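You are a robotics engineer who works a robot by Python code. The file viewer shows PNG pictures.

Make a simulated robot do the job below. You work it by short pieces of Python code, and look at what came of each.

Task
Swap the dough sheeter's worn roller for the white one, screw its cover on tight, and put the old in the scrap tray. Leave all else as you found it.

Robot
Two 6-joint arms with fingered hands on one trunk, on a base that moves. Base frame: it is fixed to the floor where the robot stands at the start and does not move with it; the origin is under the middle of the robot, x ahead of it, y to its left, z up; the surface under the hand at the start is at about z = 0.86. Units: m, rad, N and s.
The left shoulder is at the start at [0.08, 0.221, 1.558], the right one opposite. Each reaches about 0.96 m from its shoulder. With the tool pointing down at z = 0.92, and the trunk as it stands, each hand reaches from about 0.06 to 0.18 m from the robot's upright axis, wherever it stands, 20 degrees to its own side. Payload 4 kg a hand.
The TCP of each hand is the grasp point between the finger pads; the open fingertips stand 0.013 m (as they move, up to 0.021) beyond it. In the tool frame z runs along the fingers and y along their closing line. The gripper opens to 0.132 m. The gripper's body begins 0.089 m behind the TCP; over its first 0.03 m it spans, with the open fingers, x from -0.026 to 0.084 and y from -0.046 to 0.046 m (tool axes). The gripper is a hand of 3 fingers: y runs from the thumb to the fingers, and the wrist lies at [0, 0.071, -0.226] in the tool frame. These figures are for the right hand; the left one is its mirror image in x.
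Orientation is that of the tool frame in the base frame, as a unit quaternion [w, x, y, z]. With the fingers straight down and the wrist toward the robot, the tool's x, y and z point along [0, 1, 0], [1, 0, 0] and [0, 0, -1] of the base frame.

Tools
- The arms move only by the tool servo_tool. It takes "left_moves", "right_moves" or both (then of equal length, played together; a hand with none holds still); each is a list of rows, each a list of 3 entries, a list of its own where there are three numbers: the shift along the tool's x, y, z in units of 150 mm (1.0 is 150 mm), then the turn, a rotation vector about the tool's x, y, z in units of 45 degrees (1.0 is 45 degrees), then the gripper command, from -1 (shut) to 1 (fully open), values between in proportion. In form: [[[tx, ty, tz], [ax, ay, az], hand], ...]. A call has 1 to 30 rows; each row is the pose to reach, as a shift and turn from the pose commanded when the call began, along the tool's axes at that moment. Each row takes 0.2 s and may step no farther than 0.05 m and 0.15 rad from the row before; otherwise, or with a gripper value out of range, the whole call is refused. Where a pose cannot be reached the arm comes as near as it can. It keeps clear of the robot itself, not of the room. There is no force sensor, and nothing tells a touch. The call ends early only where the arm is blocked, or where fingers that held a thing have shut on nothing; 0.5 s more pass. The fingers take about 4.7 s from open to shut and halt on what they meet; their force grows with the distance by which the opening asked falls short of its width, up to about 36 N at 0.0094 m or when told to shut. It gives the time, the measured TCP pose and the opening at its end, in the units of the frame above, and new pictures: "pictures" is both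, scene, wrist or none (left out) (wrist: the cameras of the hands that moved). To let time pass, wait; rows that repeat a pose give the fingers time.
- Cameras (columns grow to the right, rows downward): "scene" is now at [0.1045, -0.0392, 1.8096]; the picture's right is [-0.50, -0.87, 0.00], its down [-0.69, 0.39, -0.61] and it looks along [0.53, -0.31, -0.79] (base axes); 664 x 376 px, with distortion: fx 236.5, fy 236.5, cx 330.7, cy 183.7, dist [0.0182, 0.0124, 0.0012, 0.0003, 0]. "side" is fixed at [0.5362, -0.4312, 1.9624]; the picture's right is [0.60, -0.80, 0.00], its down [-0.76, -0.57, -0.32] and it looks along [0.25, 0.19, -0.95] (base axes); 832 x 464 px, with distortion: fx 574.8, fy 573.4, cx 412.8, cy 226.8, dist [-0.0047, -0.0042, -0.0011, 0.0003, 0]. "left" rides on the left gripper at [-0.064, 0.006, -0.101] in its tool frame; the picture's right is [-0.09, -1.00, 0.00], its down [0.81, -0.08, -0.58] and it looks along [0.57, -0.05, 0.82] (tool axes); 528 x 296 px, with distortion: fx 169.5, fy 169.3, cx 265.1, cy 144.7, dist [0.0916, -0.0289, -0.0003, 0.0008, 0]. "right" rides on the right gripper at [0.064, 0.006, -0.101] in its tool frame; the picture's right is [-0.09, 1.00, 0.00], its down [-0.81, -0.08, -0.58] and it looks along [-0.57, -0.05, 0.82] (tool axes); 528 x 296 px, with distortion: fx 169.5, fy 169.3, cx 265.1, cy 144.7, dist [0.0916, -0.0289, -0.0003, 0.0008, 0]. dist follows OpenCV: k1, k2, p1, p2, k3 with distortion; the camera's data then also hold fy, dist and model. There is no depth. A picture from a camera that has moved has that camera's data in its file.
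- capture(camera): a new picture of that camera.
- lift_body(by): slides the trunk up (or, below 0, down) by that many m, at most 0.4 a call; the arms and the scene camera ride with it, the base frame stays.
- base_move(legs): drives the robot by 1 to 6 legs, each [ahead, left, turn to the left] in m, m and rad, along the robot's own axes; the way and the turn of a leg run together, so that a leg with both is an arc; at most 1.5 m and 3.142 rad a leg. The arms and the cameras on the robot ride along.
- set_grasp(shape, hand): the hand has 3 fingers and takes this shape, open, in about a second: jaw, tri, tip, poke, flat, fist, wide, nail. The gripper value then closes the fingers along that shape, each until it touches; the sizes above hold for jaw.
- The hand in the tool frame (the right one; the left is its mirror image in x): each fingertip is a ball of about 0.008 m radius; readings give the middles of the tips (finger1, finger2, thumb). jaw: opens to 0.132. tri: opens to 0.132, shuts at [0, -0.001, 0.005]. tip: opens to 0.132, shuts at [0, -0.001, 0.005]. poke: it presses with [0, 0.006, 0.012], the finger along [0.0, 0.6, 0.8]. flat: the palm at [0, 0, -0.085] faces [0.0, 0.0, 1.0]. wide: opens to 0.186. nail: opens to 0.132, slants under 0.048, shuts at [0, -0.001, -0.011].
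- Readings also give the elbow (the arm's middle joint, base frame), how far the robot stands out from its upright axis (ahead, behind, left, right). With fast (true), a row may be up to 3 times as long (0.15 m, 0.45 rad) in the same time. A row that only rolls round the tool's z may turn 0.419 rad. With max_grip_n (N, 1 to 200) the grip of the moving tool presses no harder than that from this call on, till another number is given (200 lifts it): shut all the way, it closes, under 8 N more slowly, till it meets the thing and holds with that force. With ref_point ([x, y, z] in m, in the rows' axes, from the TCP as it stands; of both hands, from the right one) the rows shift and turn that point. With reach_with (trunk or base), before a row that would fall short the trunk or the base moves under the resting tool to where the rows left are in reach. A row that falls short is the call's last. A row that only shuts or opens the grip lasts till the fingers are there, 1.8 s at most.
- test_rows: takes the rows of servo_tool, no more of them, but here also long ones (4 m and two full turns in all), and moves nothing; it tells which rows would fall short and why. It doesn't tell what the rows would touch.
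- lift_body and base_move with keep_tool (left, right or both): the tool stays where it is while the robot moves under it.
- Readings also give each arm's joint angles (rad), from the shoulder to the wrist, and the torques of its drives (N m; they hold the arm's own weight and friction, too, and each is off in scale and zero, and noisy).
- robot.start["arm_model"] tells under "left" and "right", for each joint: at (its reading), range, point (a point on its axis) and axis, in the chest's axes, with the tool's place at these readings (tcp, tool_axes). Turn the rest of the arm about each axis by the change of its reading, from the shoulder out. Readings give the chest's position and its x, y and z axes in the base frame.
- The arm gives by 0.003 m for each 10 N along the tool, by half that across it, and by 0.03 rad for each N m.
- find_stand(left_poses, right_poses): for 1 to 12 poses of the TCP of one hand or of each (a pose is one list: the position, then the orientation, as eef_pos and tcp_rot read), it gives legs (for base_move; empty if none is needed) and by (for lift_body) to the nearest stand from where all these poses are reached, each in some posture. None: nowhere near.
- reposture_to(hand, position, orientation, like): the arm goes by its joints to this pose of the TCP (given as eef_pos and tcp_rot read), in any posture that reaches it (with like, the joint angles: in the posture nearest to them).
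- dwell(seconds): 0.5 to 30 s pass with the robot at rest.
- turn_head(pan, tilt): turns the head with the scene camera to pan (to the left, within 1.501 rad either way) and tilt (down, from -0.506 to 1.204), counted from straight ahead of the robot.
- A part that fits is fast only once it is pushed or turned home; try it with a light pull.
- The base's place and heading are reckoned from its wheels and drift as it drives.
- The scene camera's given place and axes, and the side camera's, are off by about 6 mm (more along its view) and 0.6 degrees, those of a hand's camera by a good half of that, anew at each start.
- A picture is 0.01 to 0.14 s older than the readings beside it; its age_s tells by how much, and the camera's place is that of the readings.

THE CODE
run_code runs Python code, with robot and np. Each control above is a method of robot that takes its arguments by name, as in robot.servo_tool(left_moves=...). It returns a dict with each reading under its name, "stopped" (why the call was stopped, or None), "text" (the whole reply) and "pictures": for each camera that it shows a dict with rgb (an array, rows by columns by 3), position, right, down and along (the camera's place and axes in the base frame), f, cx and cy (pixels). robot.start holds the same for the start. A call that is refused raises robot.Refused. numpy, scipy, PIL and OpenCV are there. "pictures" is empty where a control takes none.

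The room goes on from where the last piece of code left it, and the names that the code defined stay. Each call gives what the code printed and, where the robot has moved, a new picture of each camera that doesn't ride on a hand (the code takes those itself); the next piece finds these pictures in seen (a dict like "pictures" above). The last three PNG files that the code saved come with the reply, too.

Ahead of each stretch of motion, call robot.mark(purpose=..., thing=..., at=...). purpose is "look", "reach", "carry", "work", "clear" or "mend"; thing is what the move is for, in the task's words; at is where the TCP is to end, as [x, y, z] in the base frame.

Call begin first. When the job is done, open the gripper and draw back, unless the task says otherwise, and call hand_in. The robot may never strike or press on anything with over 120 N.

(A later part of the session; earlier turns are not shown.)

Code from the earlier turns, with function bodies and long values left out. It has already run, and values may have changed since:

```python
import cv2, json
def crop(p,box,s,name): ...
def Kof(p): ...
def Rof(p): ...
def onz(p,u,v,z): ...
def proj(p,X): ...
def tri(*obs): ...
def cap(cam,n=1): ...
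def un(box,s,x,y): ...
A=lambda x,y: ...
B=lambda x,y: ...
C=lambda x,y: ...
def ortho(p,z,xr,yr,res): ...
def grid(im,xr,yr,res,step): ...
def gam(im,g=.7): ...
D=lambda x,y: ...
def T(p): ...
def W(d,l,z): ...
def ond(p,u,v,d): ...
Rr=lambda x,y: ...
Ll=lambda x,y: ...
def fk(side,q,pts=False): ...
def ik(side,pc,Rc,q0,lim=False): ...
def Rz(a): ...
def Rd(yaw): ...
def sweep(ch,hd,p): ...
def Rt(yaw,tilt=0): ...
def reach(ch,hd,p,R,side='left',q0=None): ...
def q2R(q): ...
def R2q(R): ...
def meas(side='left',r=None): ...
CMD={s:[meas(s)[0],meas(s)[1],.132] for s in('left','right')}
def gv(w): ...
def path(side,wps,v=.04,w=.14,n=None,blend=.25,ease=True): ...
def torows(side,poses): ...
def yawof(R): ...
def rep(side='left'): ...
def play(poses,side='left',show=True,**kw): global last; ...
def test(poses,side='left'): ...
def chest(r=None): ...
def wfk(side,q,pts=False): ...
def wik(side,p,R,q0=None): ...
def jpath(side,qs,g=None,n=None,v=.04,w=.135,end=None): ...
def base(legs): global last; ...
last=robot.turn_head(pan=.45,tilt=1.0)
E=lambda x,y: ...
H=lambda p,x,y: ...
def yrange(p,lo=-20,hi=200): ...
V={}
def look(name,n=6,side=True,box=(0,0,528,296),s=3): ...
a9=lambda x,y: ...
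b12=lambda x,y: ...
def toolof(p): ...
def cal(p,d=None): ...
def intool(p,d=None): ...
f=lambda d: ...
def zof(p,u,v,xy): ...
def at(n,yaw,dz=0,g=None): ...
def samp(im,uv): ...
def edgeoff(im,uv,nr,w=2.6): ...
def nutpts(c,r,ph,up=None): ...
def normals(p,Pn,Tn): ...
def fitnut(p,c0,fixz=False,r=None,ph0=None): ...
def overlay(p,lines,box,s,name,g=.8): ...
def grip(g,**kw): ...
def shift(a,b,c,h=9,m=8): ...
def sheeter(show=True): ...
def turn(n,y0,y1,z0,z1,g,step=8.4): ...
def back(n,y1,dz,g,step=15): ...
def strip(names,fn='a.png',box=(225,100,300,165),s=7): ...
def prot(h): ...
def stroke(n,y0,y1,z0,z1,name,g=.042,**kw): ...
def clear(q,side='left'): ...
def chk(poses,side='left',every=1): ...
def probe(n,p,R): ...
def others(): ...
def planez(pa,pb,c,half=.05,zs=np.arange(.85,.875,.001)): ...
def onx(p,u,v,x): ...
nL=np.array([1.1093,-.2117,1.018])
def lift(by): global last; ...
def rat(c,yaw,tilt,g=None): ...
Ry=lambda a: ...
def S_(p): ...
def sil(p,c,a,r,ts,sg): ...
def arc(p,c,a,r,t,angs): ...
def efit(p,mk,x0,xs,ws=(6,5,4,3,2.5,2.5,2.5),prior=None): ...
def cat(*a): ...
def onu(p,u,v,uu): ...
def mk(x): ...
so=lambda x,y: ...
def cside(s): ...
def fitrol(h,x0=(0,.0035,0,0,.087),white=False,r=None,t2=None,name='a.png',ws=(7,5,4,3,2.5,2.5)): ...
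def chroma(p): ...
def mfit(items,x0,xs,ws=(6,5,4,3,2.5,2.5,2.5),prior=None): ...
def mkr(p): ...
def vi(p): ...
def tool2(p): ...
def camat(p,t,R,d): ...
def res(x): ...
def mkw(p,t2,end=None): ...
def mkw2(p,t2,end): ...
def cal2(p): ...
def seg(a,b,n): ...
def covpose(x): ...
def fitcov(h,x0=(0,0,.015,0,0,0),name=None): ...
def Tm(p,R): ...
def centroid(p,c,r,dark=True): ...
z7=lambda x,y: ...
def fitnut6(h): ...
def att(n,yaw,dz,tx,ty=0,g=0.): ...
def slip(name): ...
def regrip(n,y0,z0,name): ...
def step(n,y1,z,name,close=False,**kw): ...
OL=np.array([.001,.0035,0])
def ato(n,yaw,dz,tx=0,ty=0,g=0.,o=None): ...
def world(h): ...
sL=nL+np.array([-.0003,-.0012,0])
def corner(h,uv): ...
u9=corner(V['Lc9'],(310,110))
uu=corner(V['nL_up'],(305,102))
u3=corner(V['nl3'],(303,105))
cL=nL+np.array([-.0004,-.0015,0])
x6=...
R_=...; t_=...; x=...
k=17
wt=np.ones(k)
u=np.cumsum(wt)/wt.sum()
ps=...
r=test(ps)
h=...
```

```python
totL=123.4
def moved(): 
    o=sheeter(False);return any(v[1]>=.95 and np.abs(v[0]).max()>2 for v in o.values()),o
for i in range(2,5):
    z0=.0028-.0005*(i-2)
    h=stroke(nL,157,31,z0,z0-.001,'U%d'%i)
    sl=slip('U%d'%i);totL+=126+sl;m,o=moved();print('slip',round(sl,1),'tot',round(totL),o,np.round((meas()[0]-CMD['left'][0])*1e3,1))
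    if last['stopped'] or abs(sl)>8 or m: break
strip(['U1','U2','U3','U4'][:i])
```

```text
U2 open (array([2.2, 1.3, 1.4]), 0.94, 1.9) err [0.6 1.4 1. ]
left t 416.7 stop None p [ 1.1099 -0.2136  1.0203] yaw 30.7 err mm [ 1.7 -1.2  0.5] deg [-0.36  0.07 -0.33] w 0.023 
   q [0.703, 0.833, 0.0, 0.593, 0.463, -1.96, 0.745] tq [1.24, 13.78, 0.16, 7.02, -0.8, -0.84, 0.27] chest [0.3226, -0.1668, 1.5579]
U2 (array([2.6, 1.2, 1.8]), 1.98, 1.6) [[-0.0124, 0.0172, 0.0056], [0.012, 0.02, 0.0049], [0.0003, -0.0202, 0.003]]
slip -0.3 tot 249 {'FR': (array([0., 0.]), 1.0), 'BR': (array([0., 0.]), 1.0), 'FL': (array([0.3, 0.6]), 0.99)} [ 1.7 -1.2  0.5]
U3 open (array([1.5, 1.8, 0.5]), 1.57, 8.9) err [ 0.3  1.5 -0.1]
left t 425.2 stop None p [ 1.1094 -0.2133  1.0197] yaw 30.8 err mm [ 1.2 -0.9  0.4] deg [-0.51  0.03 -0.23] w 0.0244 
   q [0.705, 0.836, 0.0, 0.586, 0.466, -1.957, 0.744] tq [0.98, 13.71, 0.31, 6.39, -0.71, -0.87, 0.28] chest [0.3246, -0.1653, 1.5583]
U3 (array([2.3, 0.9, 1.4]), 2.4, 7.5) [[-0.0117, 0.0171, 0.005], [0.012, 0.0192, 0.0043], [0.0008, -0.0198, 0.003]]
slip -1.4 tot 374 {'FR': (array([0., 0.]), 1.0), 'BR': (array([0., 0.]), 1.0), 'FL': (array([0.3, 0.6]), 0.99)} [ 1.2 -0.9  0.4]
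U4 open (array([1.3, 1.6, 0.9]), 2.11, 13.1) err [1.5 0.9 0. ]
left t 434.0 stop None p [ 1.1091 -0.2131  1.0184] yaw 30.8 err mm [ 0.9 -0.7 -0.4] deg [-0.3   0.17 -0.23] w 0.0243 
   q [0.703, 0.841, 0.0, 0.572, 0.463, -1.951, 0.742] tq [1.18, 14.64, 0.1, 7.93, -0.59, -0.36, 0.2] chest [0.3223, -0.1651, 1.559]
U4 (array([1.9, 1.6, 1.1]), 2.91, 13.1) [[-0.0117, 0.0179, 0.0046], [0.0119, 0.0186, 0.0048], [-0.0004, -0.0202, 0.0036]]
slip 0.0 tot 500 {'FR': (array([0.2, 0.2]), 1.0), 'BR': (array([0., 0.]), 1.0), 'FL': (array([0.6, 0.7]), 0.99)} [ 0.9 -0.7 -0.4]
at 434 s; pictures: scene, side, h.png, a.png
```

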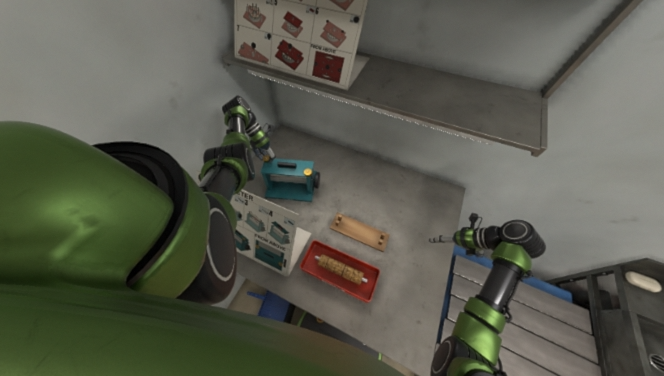

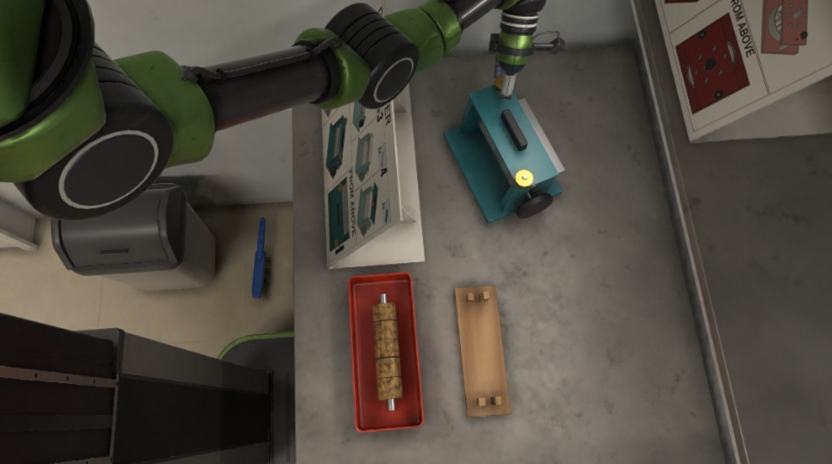

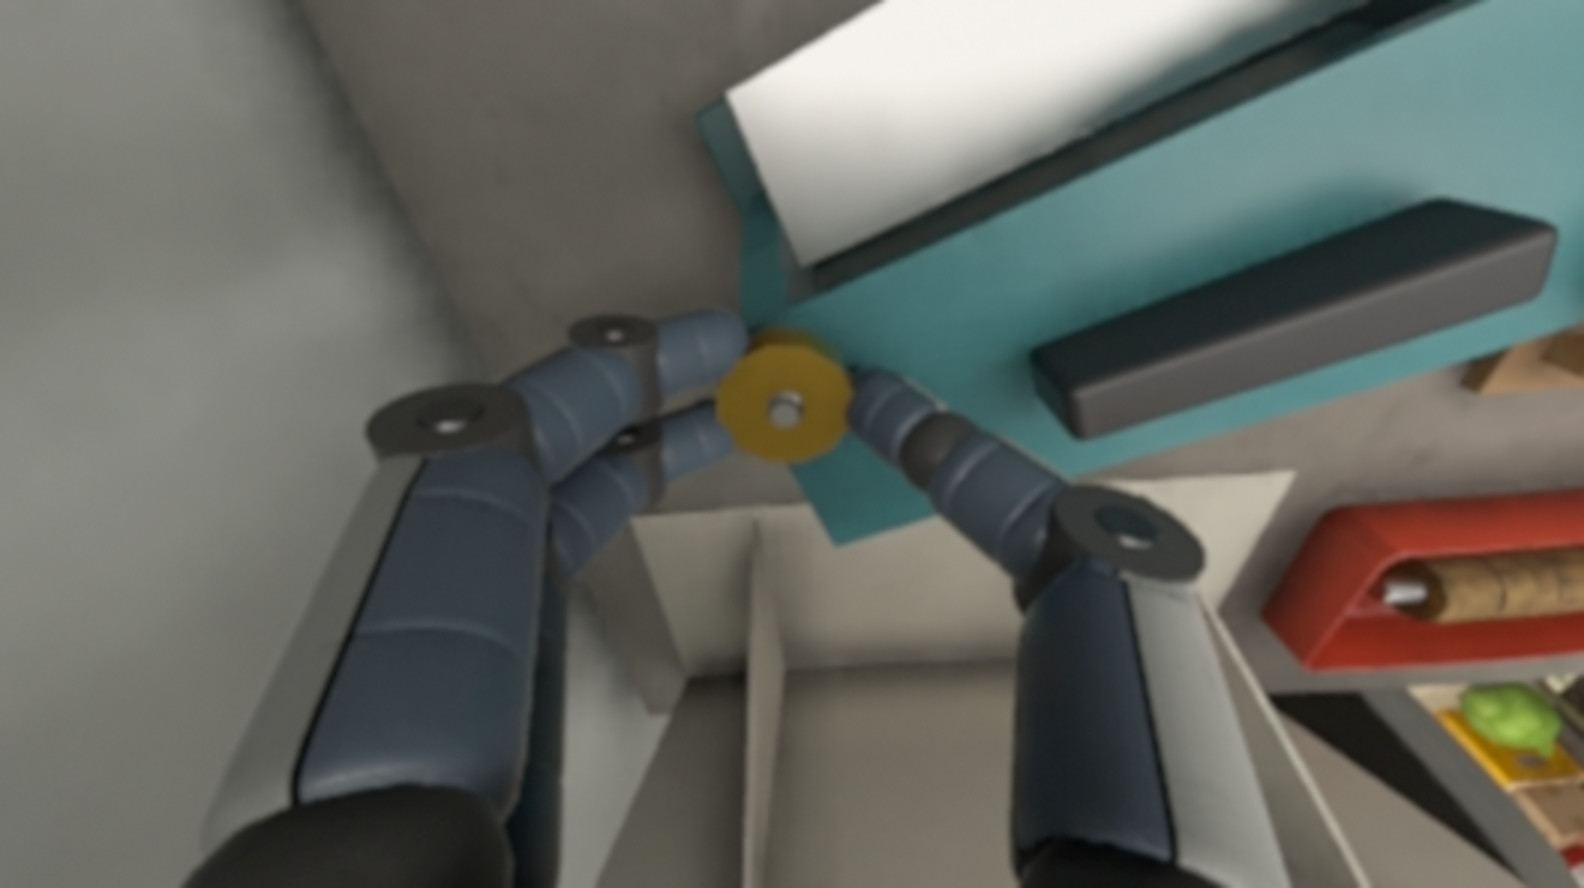

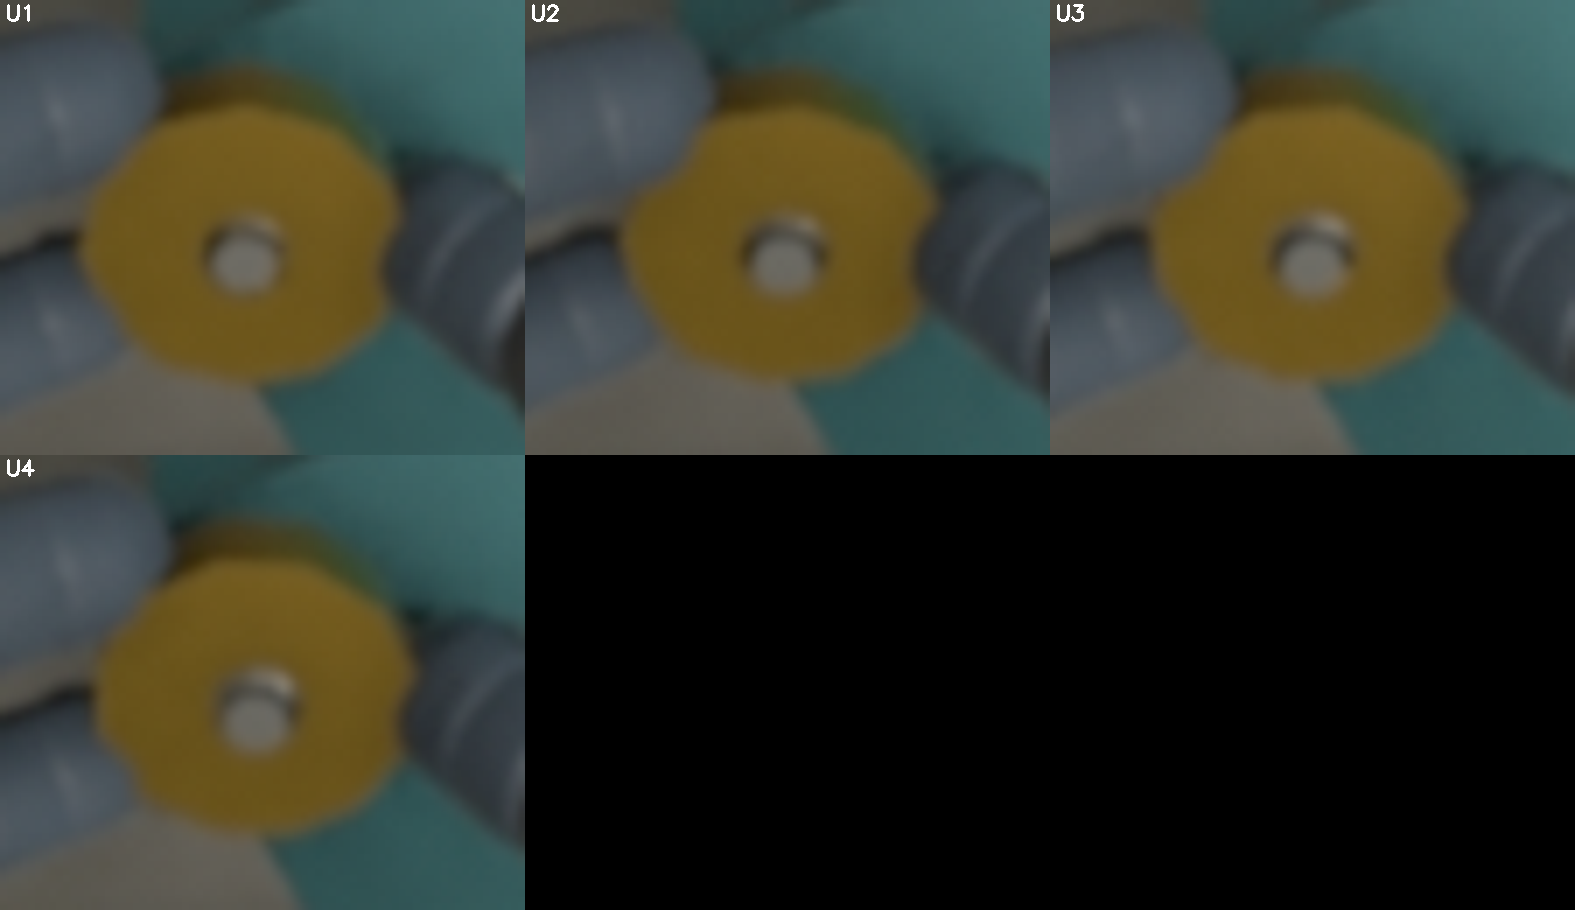

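```python
for i,(z0,z1) in zip(range(5,9),((.0012,.0004),(.0007,0),(.0003,-.0003),(0,-.0004))):
    h=stroke(nL,157,31,z0,z1,'U%d'%i)
    sl=slip('U%d'%i);totL+=126+sl;m,o=moved();print('slip',round(sl,1),'tot',round(totL),o,np.round((meas()[0]-CMD['left'][0])*1e3,1))
    if last['stopped'] or abs(sl)>8 or m: break
strip(['U%d'%k for k in range(3,i+1)])
print(prot(V['L1']),prot(V['Lc2o']),round(yawof(tool2(V['L1'])[1])%360,1))
```

```text
U5 open (array([1.8, 1.7, 0.2]), 2.13, 19.9) err [0.7 0.8 0.3]
left t 442.7 stop None p [ 1.1084 -0.2129  1.0172] yaw 30.7 err mm [ 0.2 -0.5 -1.2] deg [-0.46  0.13 -0.33] w 0.0231 
   q [0.703, 0.838, 0.0, 0.578, 0.464, -1.951, 0.74] tq [1.55, 13.83, 0.19, 7.14, -0.66, -0.85, 0.32] chest [0.3225, -0.1645, 1.5588]
U5 (array([2.4, 1.4, 1. ]), 3.47, 16.0) [[-0.0117, 0.0182, 0.0051], [0.0117, 0.019, 0.004], [-0.0003, -0.0199, 0.0038]]
slip -3.9 tot 622 {'FR': (array([0., 0.]), 1.0), 'BR': (array([0., 0.]), 1.0), 'FL': (array([0.3, 0.6]), 0.99)} [ 0.2 -0.5 -1.2]
U6 open (array([1.5, 1.8, 0.1]), 2.54, 21.9) err [ 1.1  0.6 -0.2]
left t 451.0 stop None p [ 1.1088 -0.213   1.0177] yaw 30.8 err mm [ 0.6 -0.6 -0.3] deg [-0.37 -0.19 -0.23] w 0.0241 
   q [0.703, 0.834, 0.0, 0.583, 0.461, -1.951, 0.742] tq [1.71, 15.31, 0.23, 7.44, -0.7, -0.51, 0.21] chest [0.3231, -0.1647, 1.5579]
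U6 (array([1.9, 1.1, 0.8]), 3.73, 19.8) [[-0.0119, 0.0177, 0.0055], [0.013, 0.0186, 0.0053], [-0.0003, -0.0194, 0.003]]
slip -2.1 tot 746 {'FR': (array([0., 0.]), 1.0), 'BR': (array([0., 0.]), 1.0), 'FL': (array([0.3, 0.6]), 0.99)} [ 0.6 -0.6 -0.3]
U7 open (array([1.4, 2.3, 0.3]), 3.08, 27.7) err [ 1.2  0.4 -0.1]
left t 459.6 stop None p [ 1.1101 -0.2137  1.0173] yaw 30.7 err mm [ 1.9 -1.3 -0.4] deg [-0.5   0.28 -0.33] w 0.0248 
   q [0.705, 0.843, 0.0, 0.565, 0.463, -1.948, 0.735] tq [1.27, 16.13, 0.15, 7.92, -0.59, -0.6, 0.2] chest [0.3227, -0.1644, 1.5585]
U7 (array([2.2, 1.3, 1.1]), 4.18, 26.1) [[-0.0114, 0.0174, 0.0053], [0.012, 0.0198, 0.0054], [-0.0007, -0.0198, 0.0024]]
slip -1.6 tot 870 {'FR': (array([0., 0.]), 1.0), 'BR': (array([0., 0.]), 1.0), 'FL': (array([0.3, 0.6]), 0.99)} [ 1.9 -1.3 -0.4]
U8 open (array([1.2, 1.9, 0.1]), 3.95, 2.7) err [ 0.9 -0.1  0.1]
left t 468.0 stop None p [ 1.1096 -0.2135  1.0168] yaw 30.5 err mm [ 1.4 -1.1 -0.8] deg [-0.37 -0.19 -0.49] w 0.0248 
   q [0.705, 0.833, 0.0, 0.588, 0.463, -1.951, 0.74] tq [1.25, 15.17, 0.24, 7.37, -0.73, -0.86, 0.31] chest [0.324, -0.1643, 1.5587]
U8 (array([2.1, 1.3, 0.8]), 4.52, 3.7) [[-0.0118, 0.0175, 0.0049], [0.0123, 0.0191, 0.0049], [-0.0004, -0.0198, 0.0024]]
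slip 1.0 tot 997 {'FR': (array([0., 0.]), 1.0), 'BR': (array([0., 0.]), 1.0), 'FL': (array([0.3, 0.6]), 0.99)} [ 1.4 -1.1 -0.8]
(array([0.9, 0.9, 2.3]), 4.81, 1.5) (array([1.4, 1.8, 1.8]), 4.3, 26.3) 31.0
at 468 s; pictures: scene, side, h.png, a.png
```

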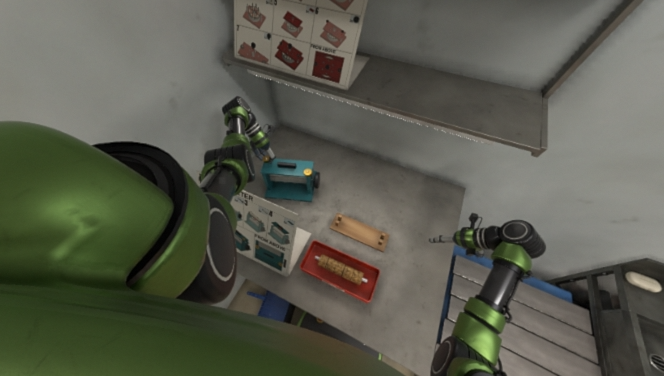

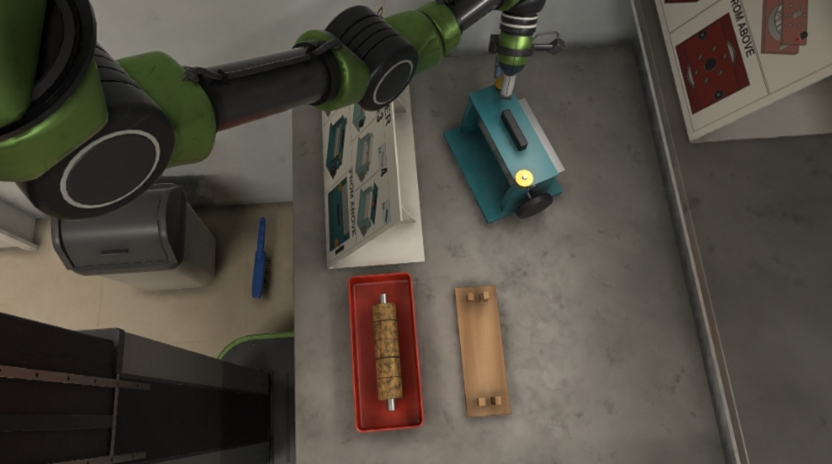

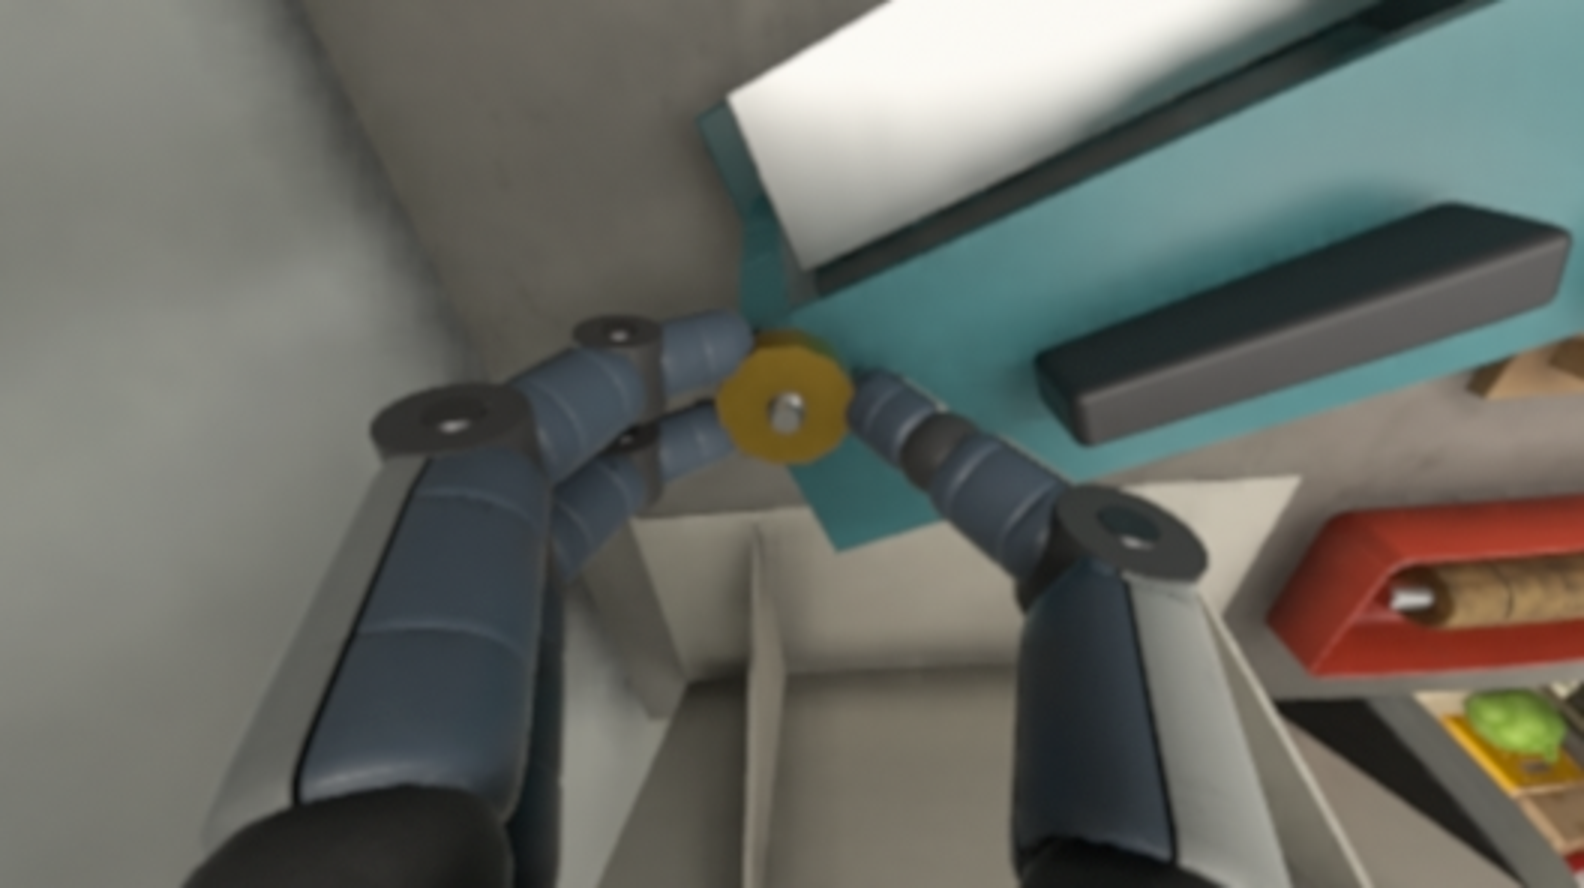

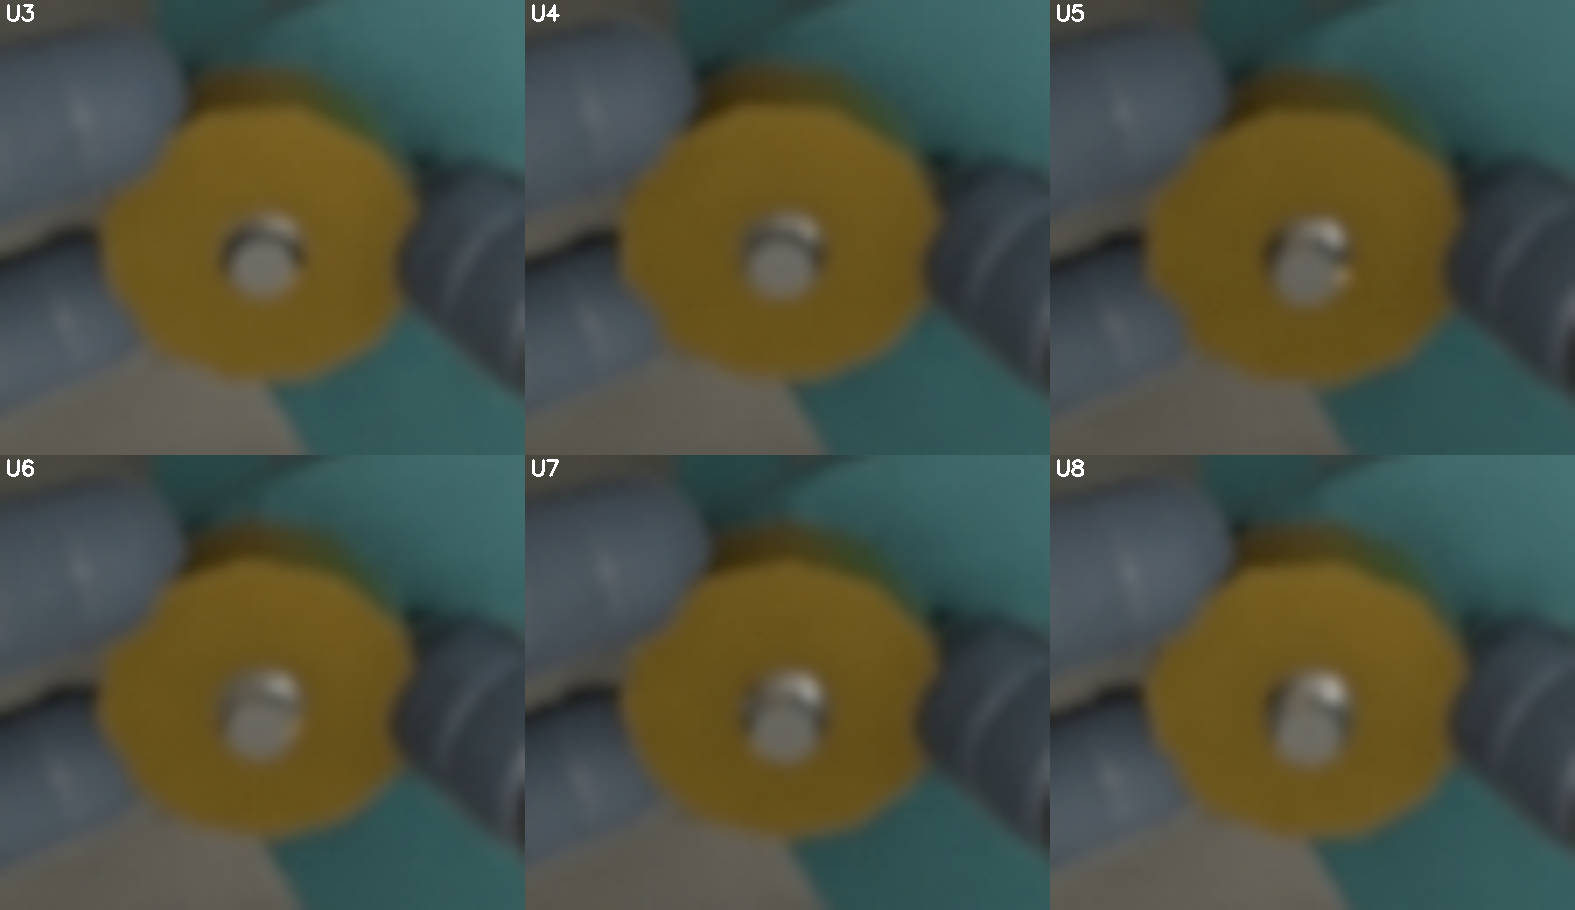

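```python
ph=regrip(nL,157,-.0003,'tL_a');y0=157;hit=False
for i,y in enumerate((75,53,31)):
    p2,ye,br=step(nL,y,-.0004,'tL_a%d'%i,close=(i==0),max_grip_n=200)
    sl=(p2-ph+25)%30-25
    totL+=y0-y+min(sl,0);m,o=moved()
    print('slip',round(sl,1),'tot',totL,last['left_fingertips'],o); ph=p2;y0=y
    if sl<-5 or abs(ye)>1.0 or last['stopped'] or m: hit=True;break
print(hit)
```

```text
tL_a (array([1. , 1.8, 0.6]), 3.77, 11.1)
tL_a0 yaw 75 lag -0.23 (array([1.1, 0.6, 1.1]), 4.55, 5.5) tq [-0.22, 15.5, 0.25, 9.74, 0.58, 0.17, -0.19] w 0.0254 (array([0., 0.]), 1.0) (array([0., 0.]), 1.0) None
slip -5.6 tot 1073.5 [[-0.0119, 0.0178, 0.0052], [0.0122, 0.0173, 0.0035], [0.0001, -0.02, 0.003]] {'FR': (array([0., 0.]), 1.0), 'BR': (array([0., 0.]), 1.0), 'FL': (array([0.3, 0.6]), 0.99)}
True
at 476 s; pictures: scene, side, h.png
```

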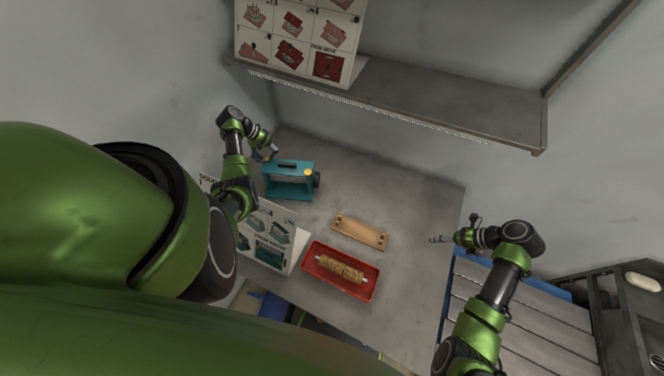

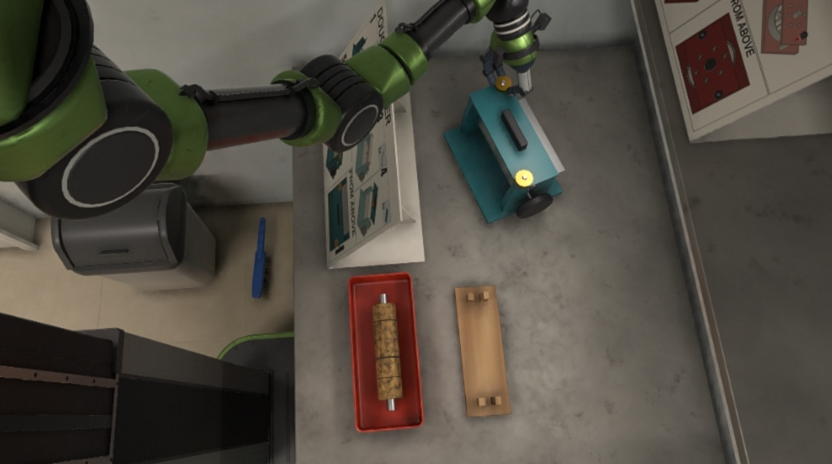

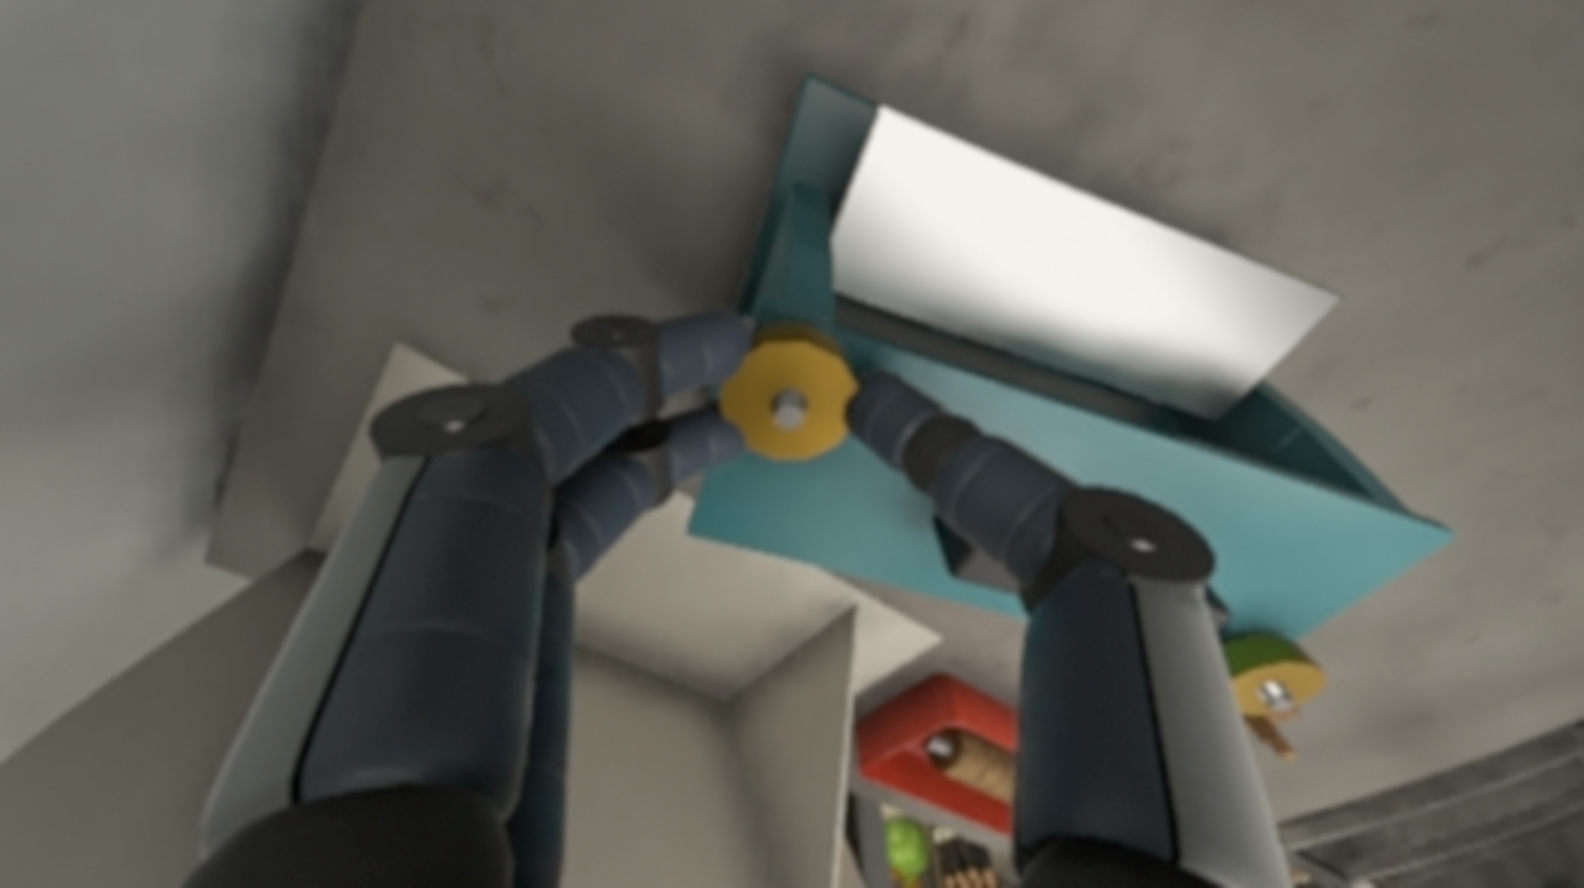

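```python
hit=False
for i,y in enumerate((53,31)):
    p2,ye,br=step(nL,y,-.0004,'tL_b%d'%i)
    sl=(p2-ph+25)%30-25
    totL+=y0-y+min(sl,0);m,o=moved()
    print('slip',round(sl,1),'tot',totL,'wph',round((y+ye-p2)%30,1),last['left_fingertips'],o); ph=p2;y0=y
    if sl<-7 or abs(ye)>1.0 or last['stopped'] or m: hit=True;break
if not hit:
    ph=regrip(nL,150,-.0005,'tL_c');y0=150
    for i,y in enumerate((130,112,94,76,58,40)):
        p2,ye,br=step(nL,y,-.0005,'tL_c%d'%i,close=(i==0))
        sl=(p2-ph+24)%30-24
        totL+=y0-y+min(sl,0);m,o=moved()
        print('slip',round(sl,1),'tot',totL,'wph',round((y+ye-p2)%30,1),last['left_fingertips'],o); ph=p2;y0=y
        if sl<-7 or abs(ye)>1.0 or last['stopped'] or m: hit=True;break
print(hit)
```

```text
tL_b0 yaw 53 lag -0.08 (array([1.2, 0.4, 1.3]), 4.45, 6.6) tq [-0.9, 16.61, 0.19, 9.58, 0.77, 0.05, -0.2] w 0.0252 (array([0., 0.]), 1.0) (array([0., 0.]), 1.0) None
slip 1.1 tot 1095.5 wph 16.3 [[-0.0119, 0.0178, 0.0052], [0.0125, 0.0154, 0.0038], [0.0001, -0.02, 0.003]] {'FR': (array([0.2, 0.2]), 1.0), 'BR': (array([0., 0.]), 1.0), 'FL': (array([0.3, 0.6]), 0.99)}
tL_b1 yaw 31 lag -0.05 (array([1. , 0. , 1.7]), 4.94, 2.9) tq [-0.82, 16.91, 0.31, 8.93, 0.46, -0.04, -0.2] w 0.0252 (array([0., 0.]), 1.0) (array([0.2, 0.2]), 1.0) None
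slip -3.7 tot 1113.8 wph 28.0 [[-0.0119, 0.0178, 0.0052], [0.0125, 0.0154, 0.0038], [0.0001, -0.0213, 0.0029]] {'FR': (array([0.2, 0.2]), 1.0), 'BR': (array([0., 0.]), 1.0), 'FL': (array([0.6, 0.7]), 0.99)}
tL_c (array([1.5, 1.7, 0.3]), 4.34, 2.5)
tL_c0 yaw 130 lag 0.38 (array([ 2.6,  2.6, -0.2]), 4.74, 28.5) tq [0.51, 10.76, 0.34, 8.59, 0.19, -0.66, 0.01] w 0.0239 (array([0., 0.]), 1.0) (array([0., 0.]), 1.0) None
slip -4.0 tot 1129.8 wph 11.9 [[-0.0118, 0.0167, 0.0041], [0.0117, 0.0212, 0.0045], [0.0001, -0.018, 0.0031]] {'FR': (array([0., 0.]), 1.0), 'BR': (array([0., 0.]), 1.0), 'FL': (array([0.3, 0.6]), 0.99)}
tL_c1 yaw 112 lag 0.66 (array([3.7, 2.6, 0. ]), 4.62, 23.0) tq [-0.05, 11.2, 0.13, 8.46, 0.5, -1.27, 0.2] w 0.024 (array([0., 0.]), 1.0) (array([0., 0.]), 1.0) None
slip -5.5 tot 1142.3 wph 29.7 [[-0.0118, 0.0167, 0.0041], [0.0117, 0.0195, 0.0042], [0.0001, -0.018, 0.0031]] {'FR': (array([0., 0.]), 1.0), 'BR': (array([0., 0.]), 1.0), 'FL': (array([0.3, 0.6]), 0.99)}
tL_c2 yaw 94 lag 0.67 (array([ 6.9,  4.4, 12.8]), 14.29, 17.4) tq [-0.38, 9.87, 0.04, 7.17, 0.41, -2.5, 0.78] w 0.023 (array([0., 0.]), 1.0) (array([0., 0.]), 1.0) None
slip -5.6 tot 1154.7 wph 17.3 [[-0.0123, 0.0123, 0.0024], [0.0115, 0.0213, 0.0048], [-0.0002, -0.0169, 0.0022]] {'FR': (array([0., 0.]), 1.0), 'BR': (array([0., 0.]), 1.0), 'FL': (array([0.3, 0.6]), 0.99)}
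tL_c3 yaw 76 lag 1.32 (array([ -1.7,   0.6, -10. ]), 6.2, 27.1) tq [1.9, 9.71, 0.07, 5.7, -0.43, -2.94, 0.7] w 0.0229 (array([0., 0.]), 1.0) (array([0., 0.]), 1.0) None
slip -20.3 tot 1152.4 wph 20.2 [[-0.0123, 0.0115, 0.0038], [0.0115, 0.0213, 0.0048], [-0.0002, -0.0169, 0.0022]] {'FR': (array([0., 0.]), 1.0), 'BR': (array([0., 0.]), 1.0), 'FL': (array([0.3, 0.6]), 0.99)}
True
at 489 s; pictures: scene, side, h.png
```

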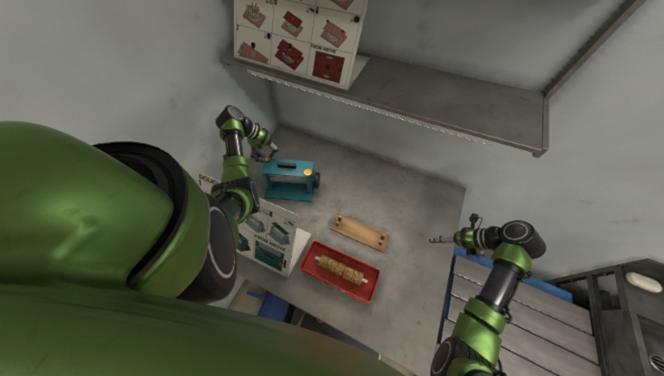

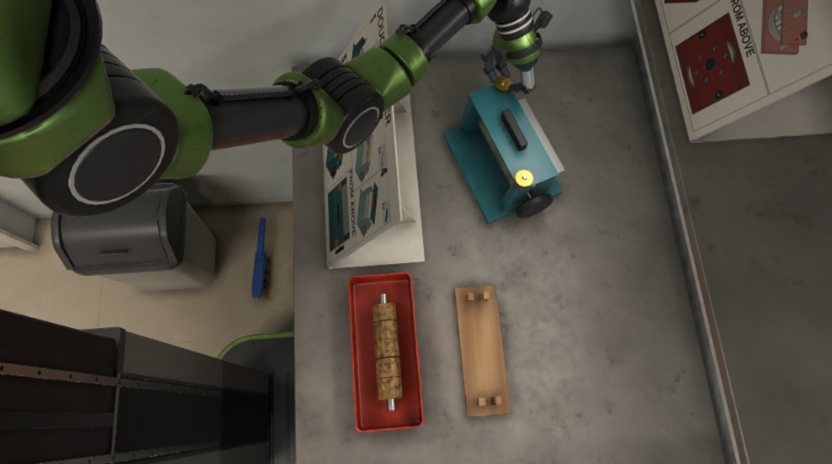

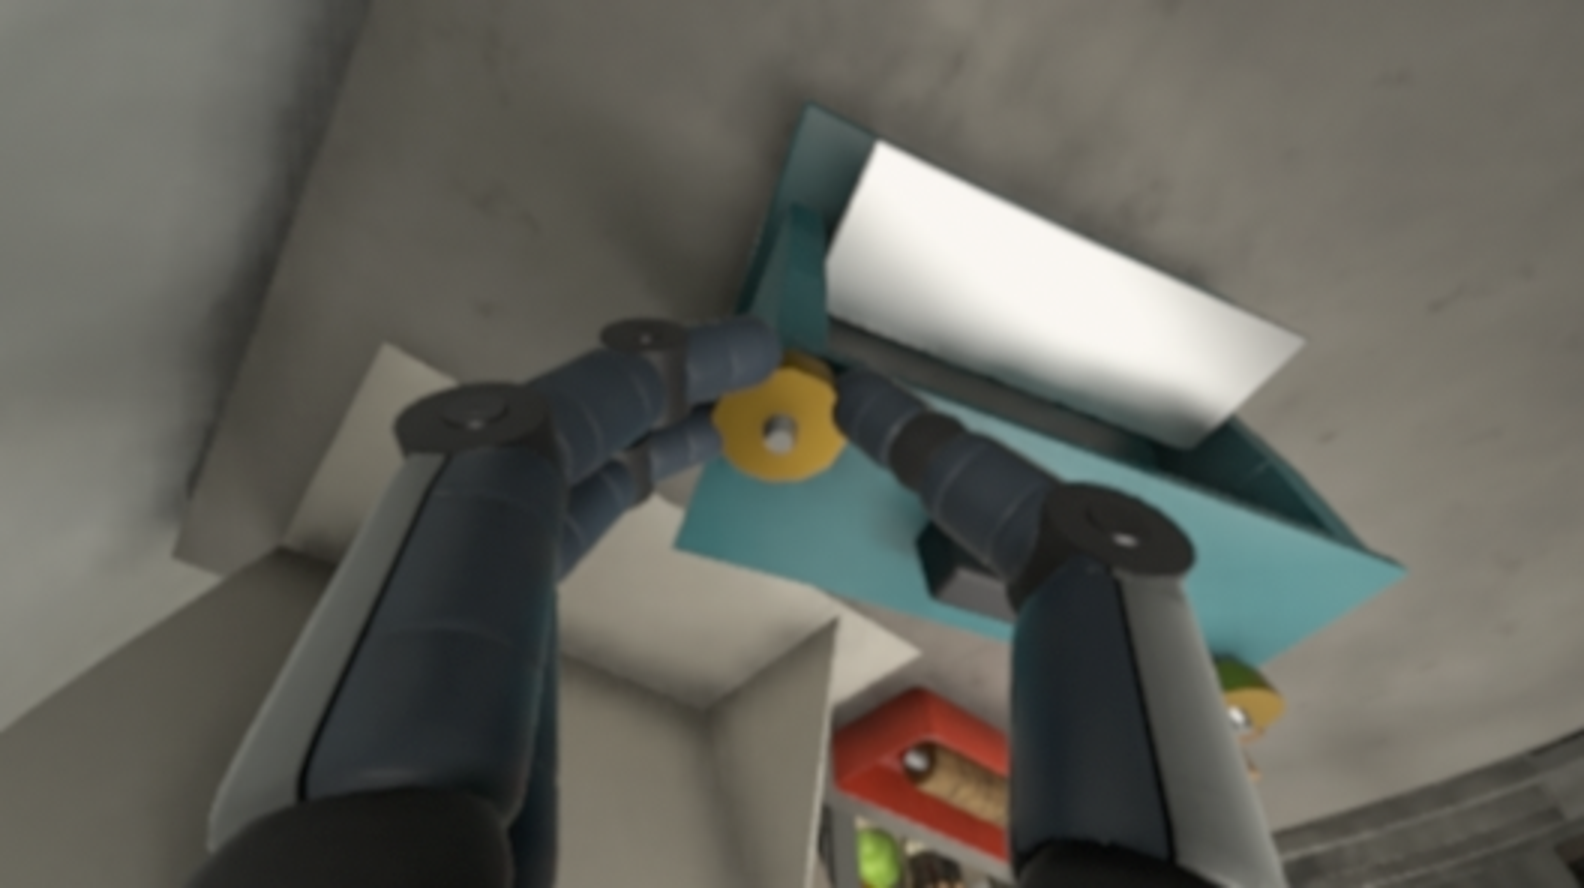

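```python
for k,x0 in (('tL_c0',.003),('tL_c1',.004),('tL_c2',.008),('tL_c3',.008)):
    h=V[k];x,c=fitnut(intool(h),np.array([x0,.002,0.0005]));y=yawof(tool2(h)[1])%360
    print(k,x,c,round(y,2),'wph',round((y-x[3])%30,1),np.round((meas('left',h['rd'])[0]-h['cmd'][0])*1e3,1))
for k in ('L1','tR_h0','tR_h1'):
    h=V[k];x,c=fitnut(intool(h),np.array([0,.002,0.0005]));y=yawof(tool2(h)[1])%360
    print(k,x,c,round(y,2),'wph',round((y-x[3])%30,1))
strip(['tL_c0','tL_c1','tL_c2','tL_c3'],box=(225,105,300,170))
```

```text
tL_c0 [ 0.0028  0.0026 -0.0002 28.4689] 2.57 130.38 wph 11.9 [ 1.8 -0.2 -1.5]
tL_c1 [ 0.0037  0.0026 -0.     23.0812] 2.44 112.66 wph 29.6 [ 4.1  0.  -1.4]
tL_c2 [ 0.0071  0.0022  0.0005 13.4549] 2.33 94.67 wph 21.2 [6.9 0.3 0.3]
tL_c3 [0.0079 0.0021 0.0006 7.1691] 1.85 77.32 wph 10.1 [ 7.3 -3.1 -0.8]
L1 [0.0011 0.0009 0.0025 0.3693] 0.09 30.97 wph 0.6
tR_h0 [ 0.0018  0.0024  0.0006 26.4452] 2.46 117.05 wph 0.6
tR_h1 [-0.0013  0.0017  0.0006 13.3555] 2.48 104.54 wph 1.2
at 489 s; pictures: a.png
```

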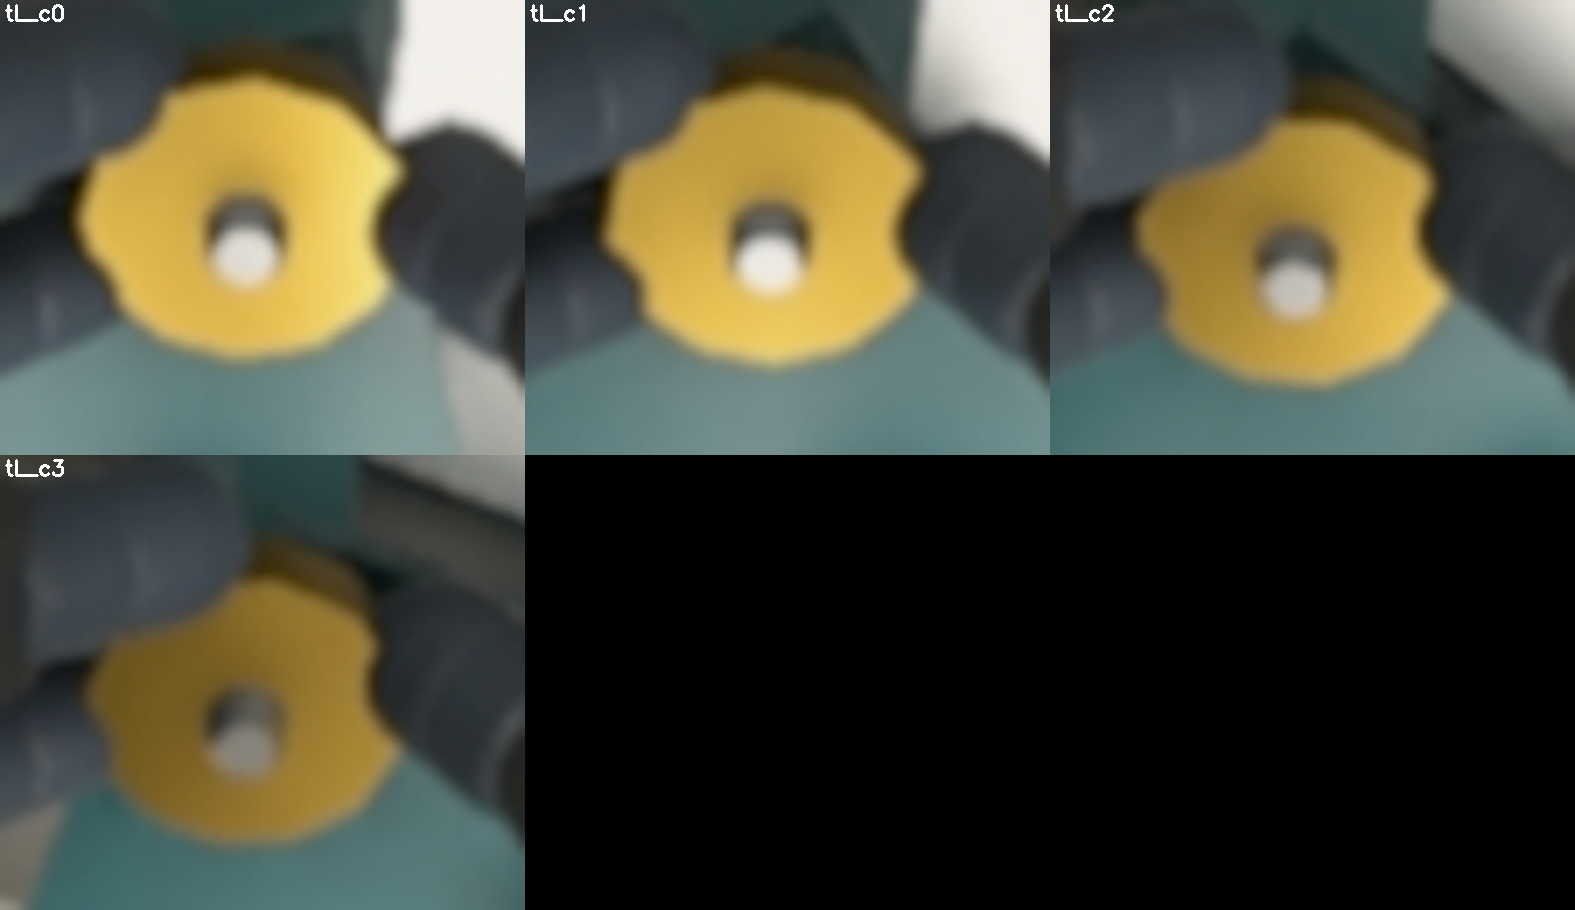

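```python
def wph(k):
    h=V[k];best=min((fitnut(intool(h),np.array([x0,.002,0.0005])) for x0 in (0.,.004,.008)),key=lambda r:r[1]+1e3*abs(r[0][2]-.0005));x=best[0];y=yawof(tool2(h)[1])%360
    return round((y-x[3])%30,1),np.round(x[:3]*1e3,1)
ph=regrip(nL,112,-.0005,'tL_d');y0=112;w0,_=wph('tL_d');print('wph',w0,_,moved())
for i,y in enumerate((98,85,72)):
    p2,ye,br=step(nL,y,-.0005,'tL_d%d'%i,close=(i==0))
    w1,x=wph('tL_d%d'%i);adv=(w0-w1+8)%30-8;m,o=moved()
    print('advance',round(adv,1),'wph',w1,x,last['left_fingertips'],o);w0=w1;y0=y
    if adv<3.5 or last['stopped'] or m or abs(x[0])>5: break
```

```text
tL_d (array([1.2, 0.9, 0.6]), 4.72, 10.1)
wph 11.4 [1.1 0.9 0.5] (False, {'FR': (array([0., 0.]), 1.0), 'BR': (array([0., 0.]), 1.0), 'FL': (array([0.5, 0.3]), 0.99)})
tL_d0 yaw 98 lag 0.95 (array([-0. ,  2.6,  0.5]), 4.81, 28.6) tq [1.72, 13.07, 0.29, 9.82, -0.43, -0.04, -0.54] w 0.0223 (array([0., 0.]), 1.0) (array([0.2, 0.2]), 1.0) None
advance 1.1 wph 10.3 [-0.   2.6  0.5] [[-0.012, 0.0195, 0.0059], [0.0121, 0.019, 0.0048], [-0.0003, -0.0179, 0.0025]] {'FR': (array([0.2, 0.2]), 1.0), 'BR': (array([0., 0.]), 1.0), 'FL': (array([0.6, 0.7]), 0.99)}
at 494 s; pictures: scene, side, h.png
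```

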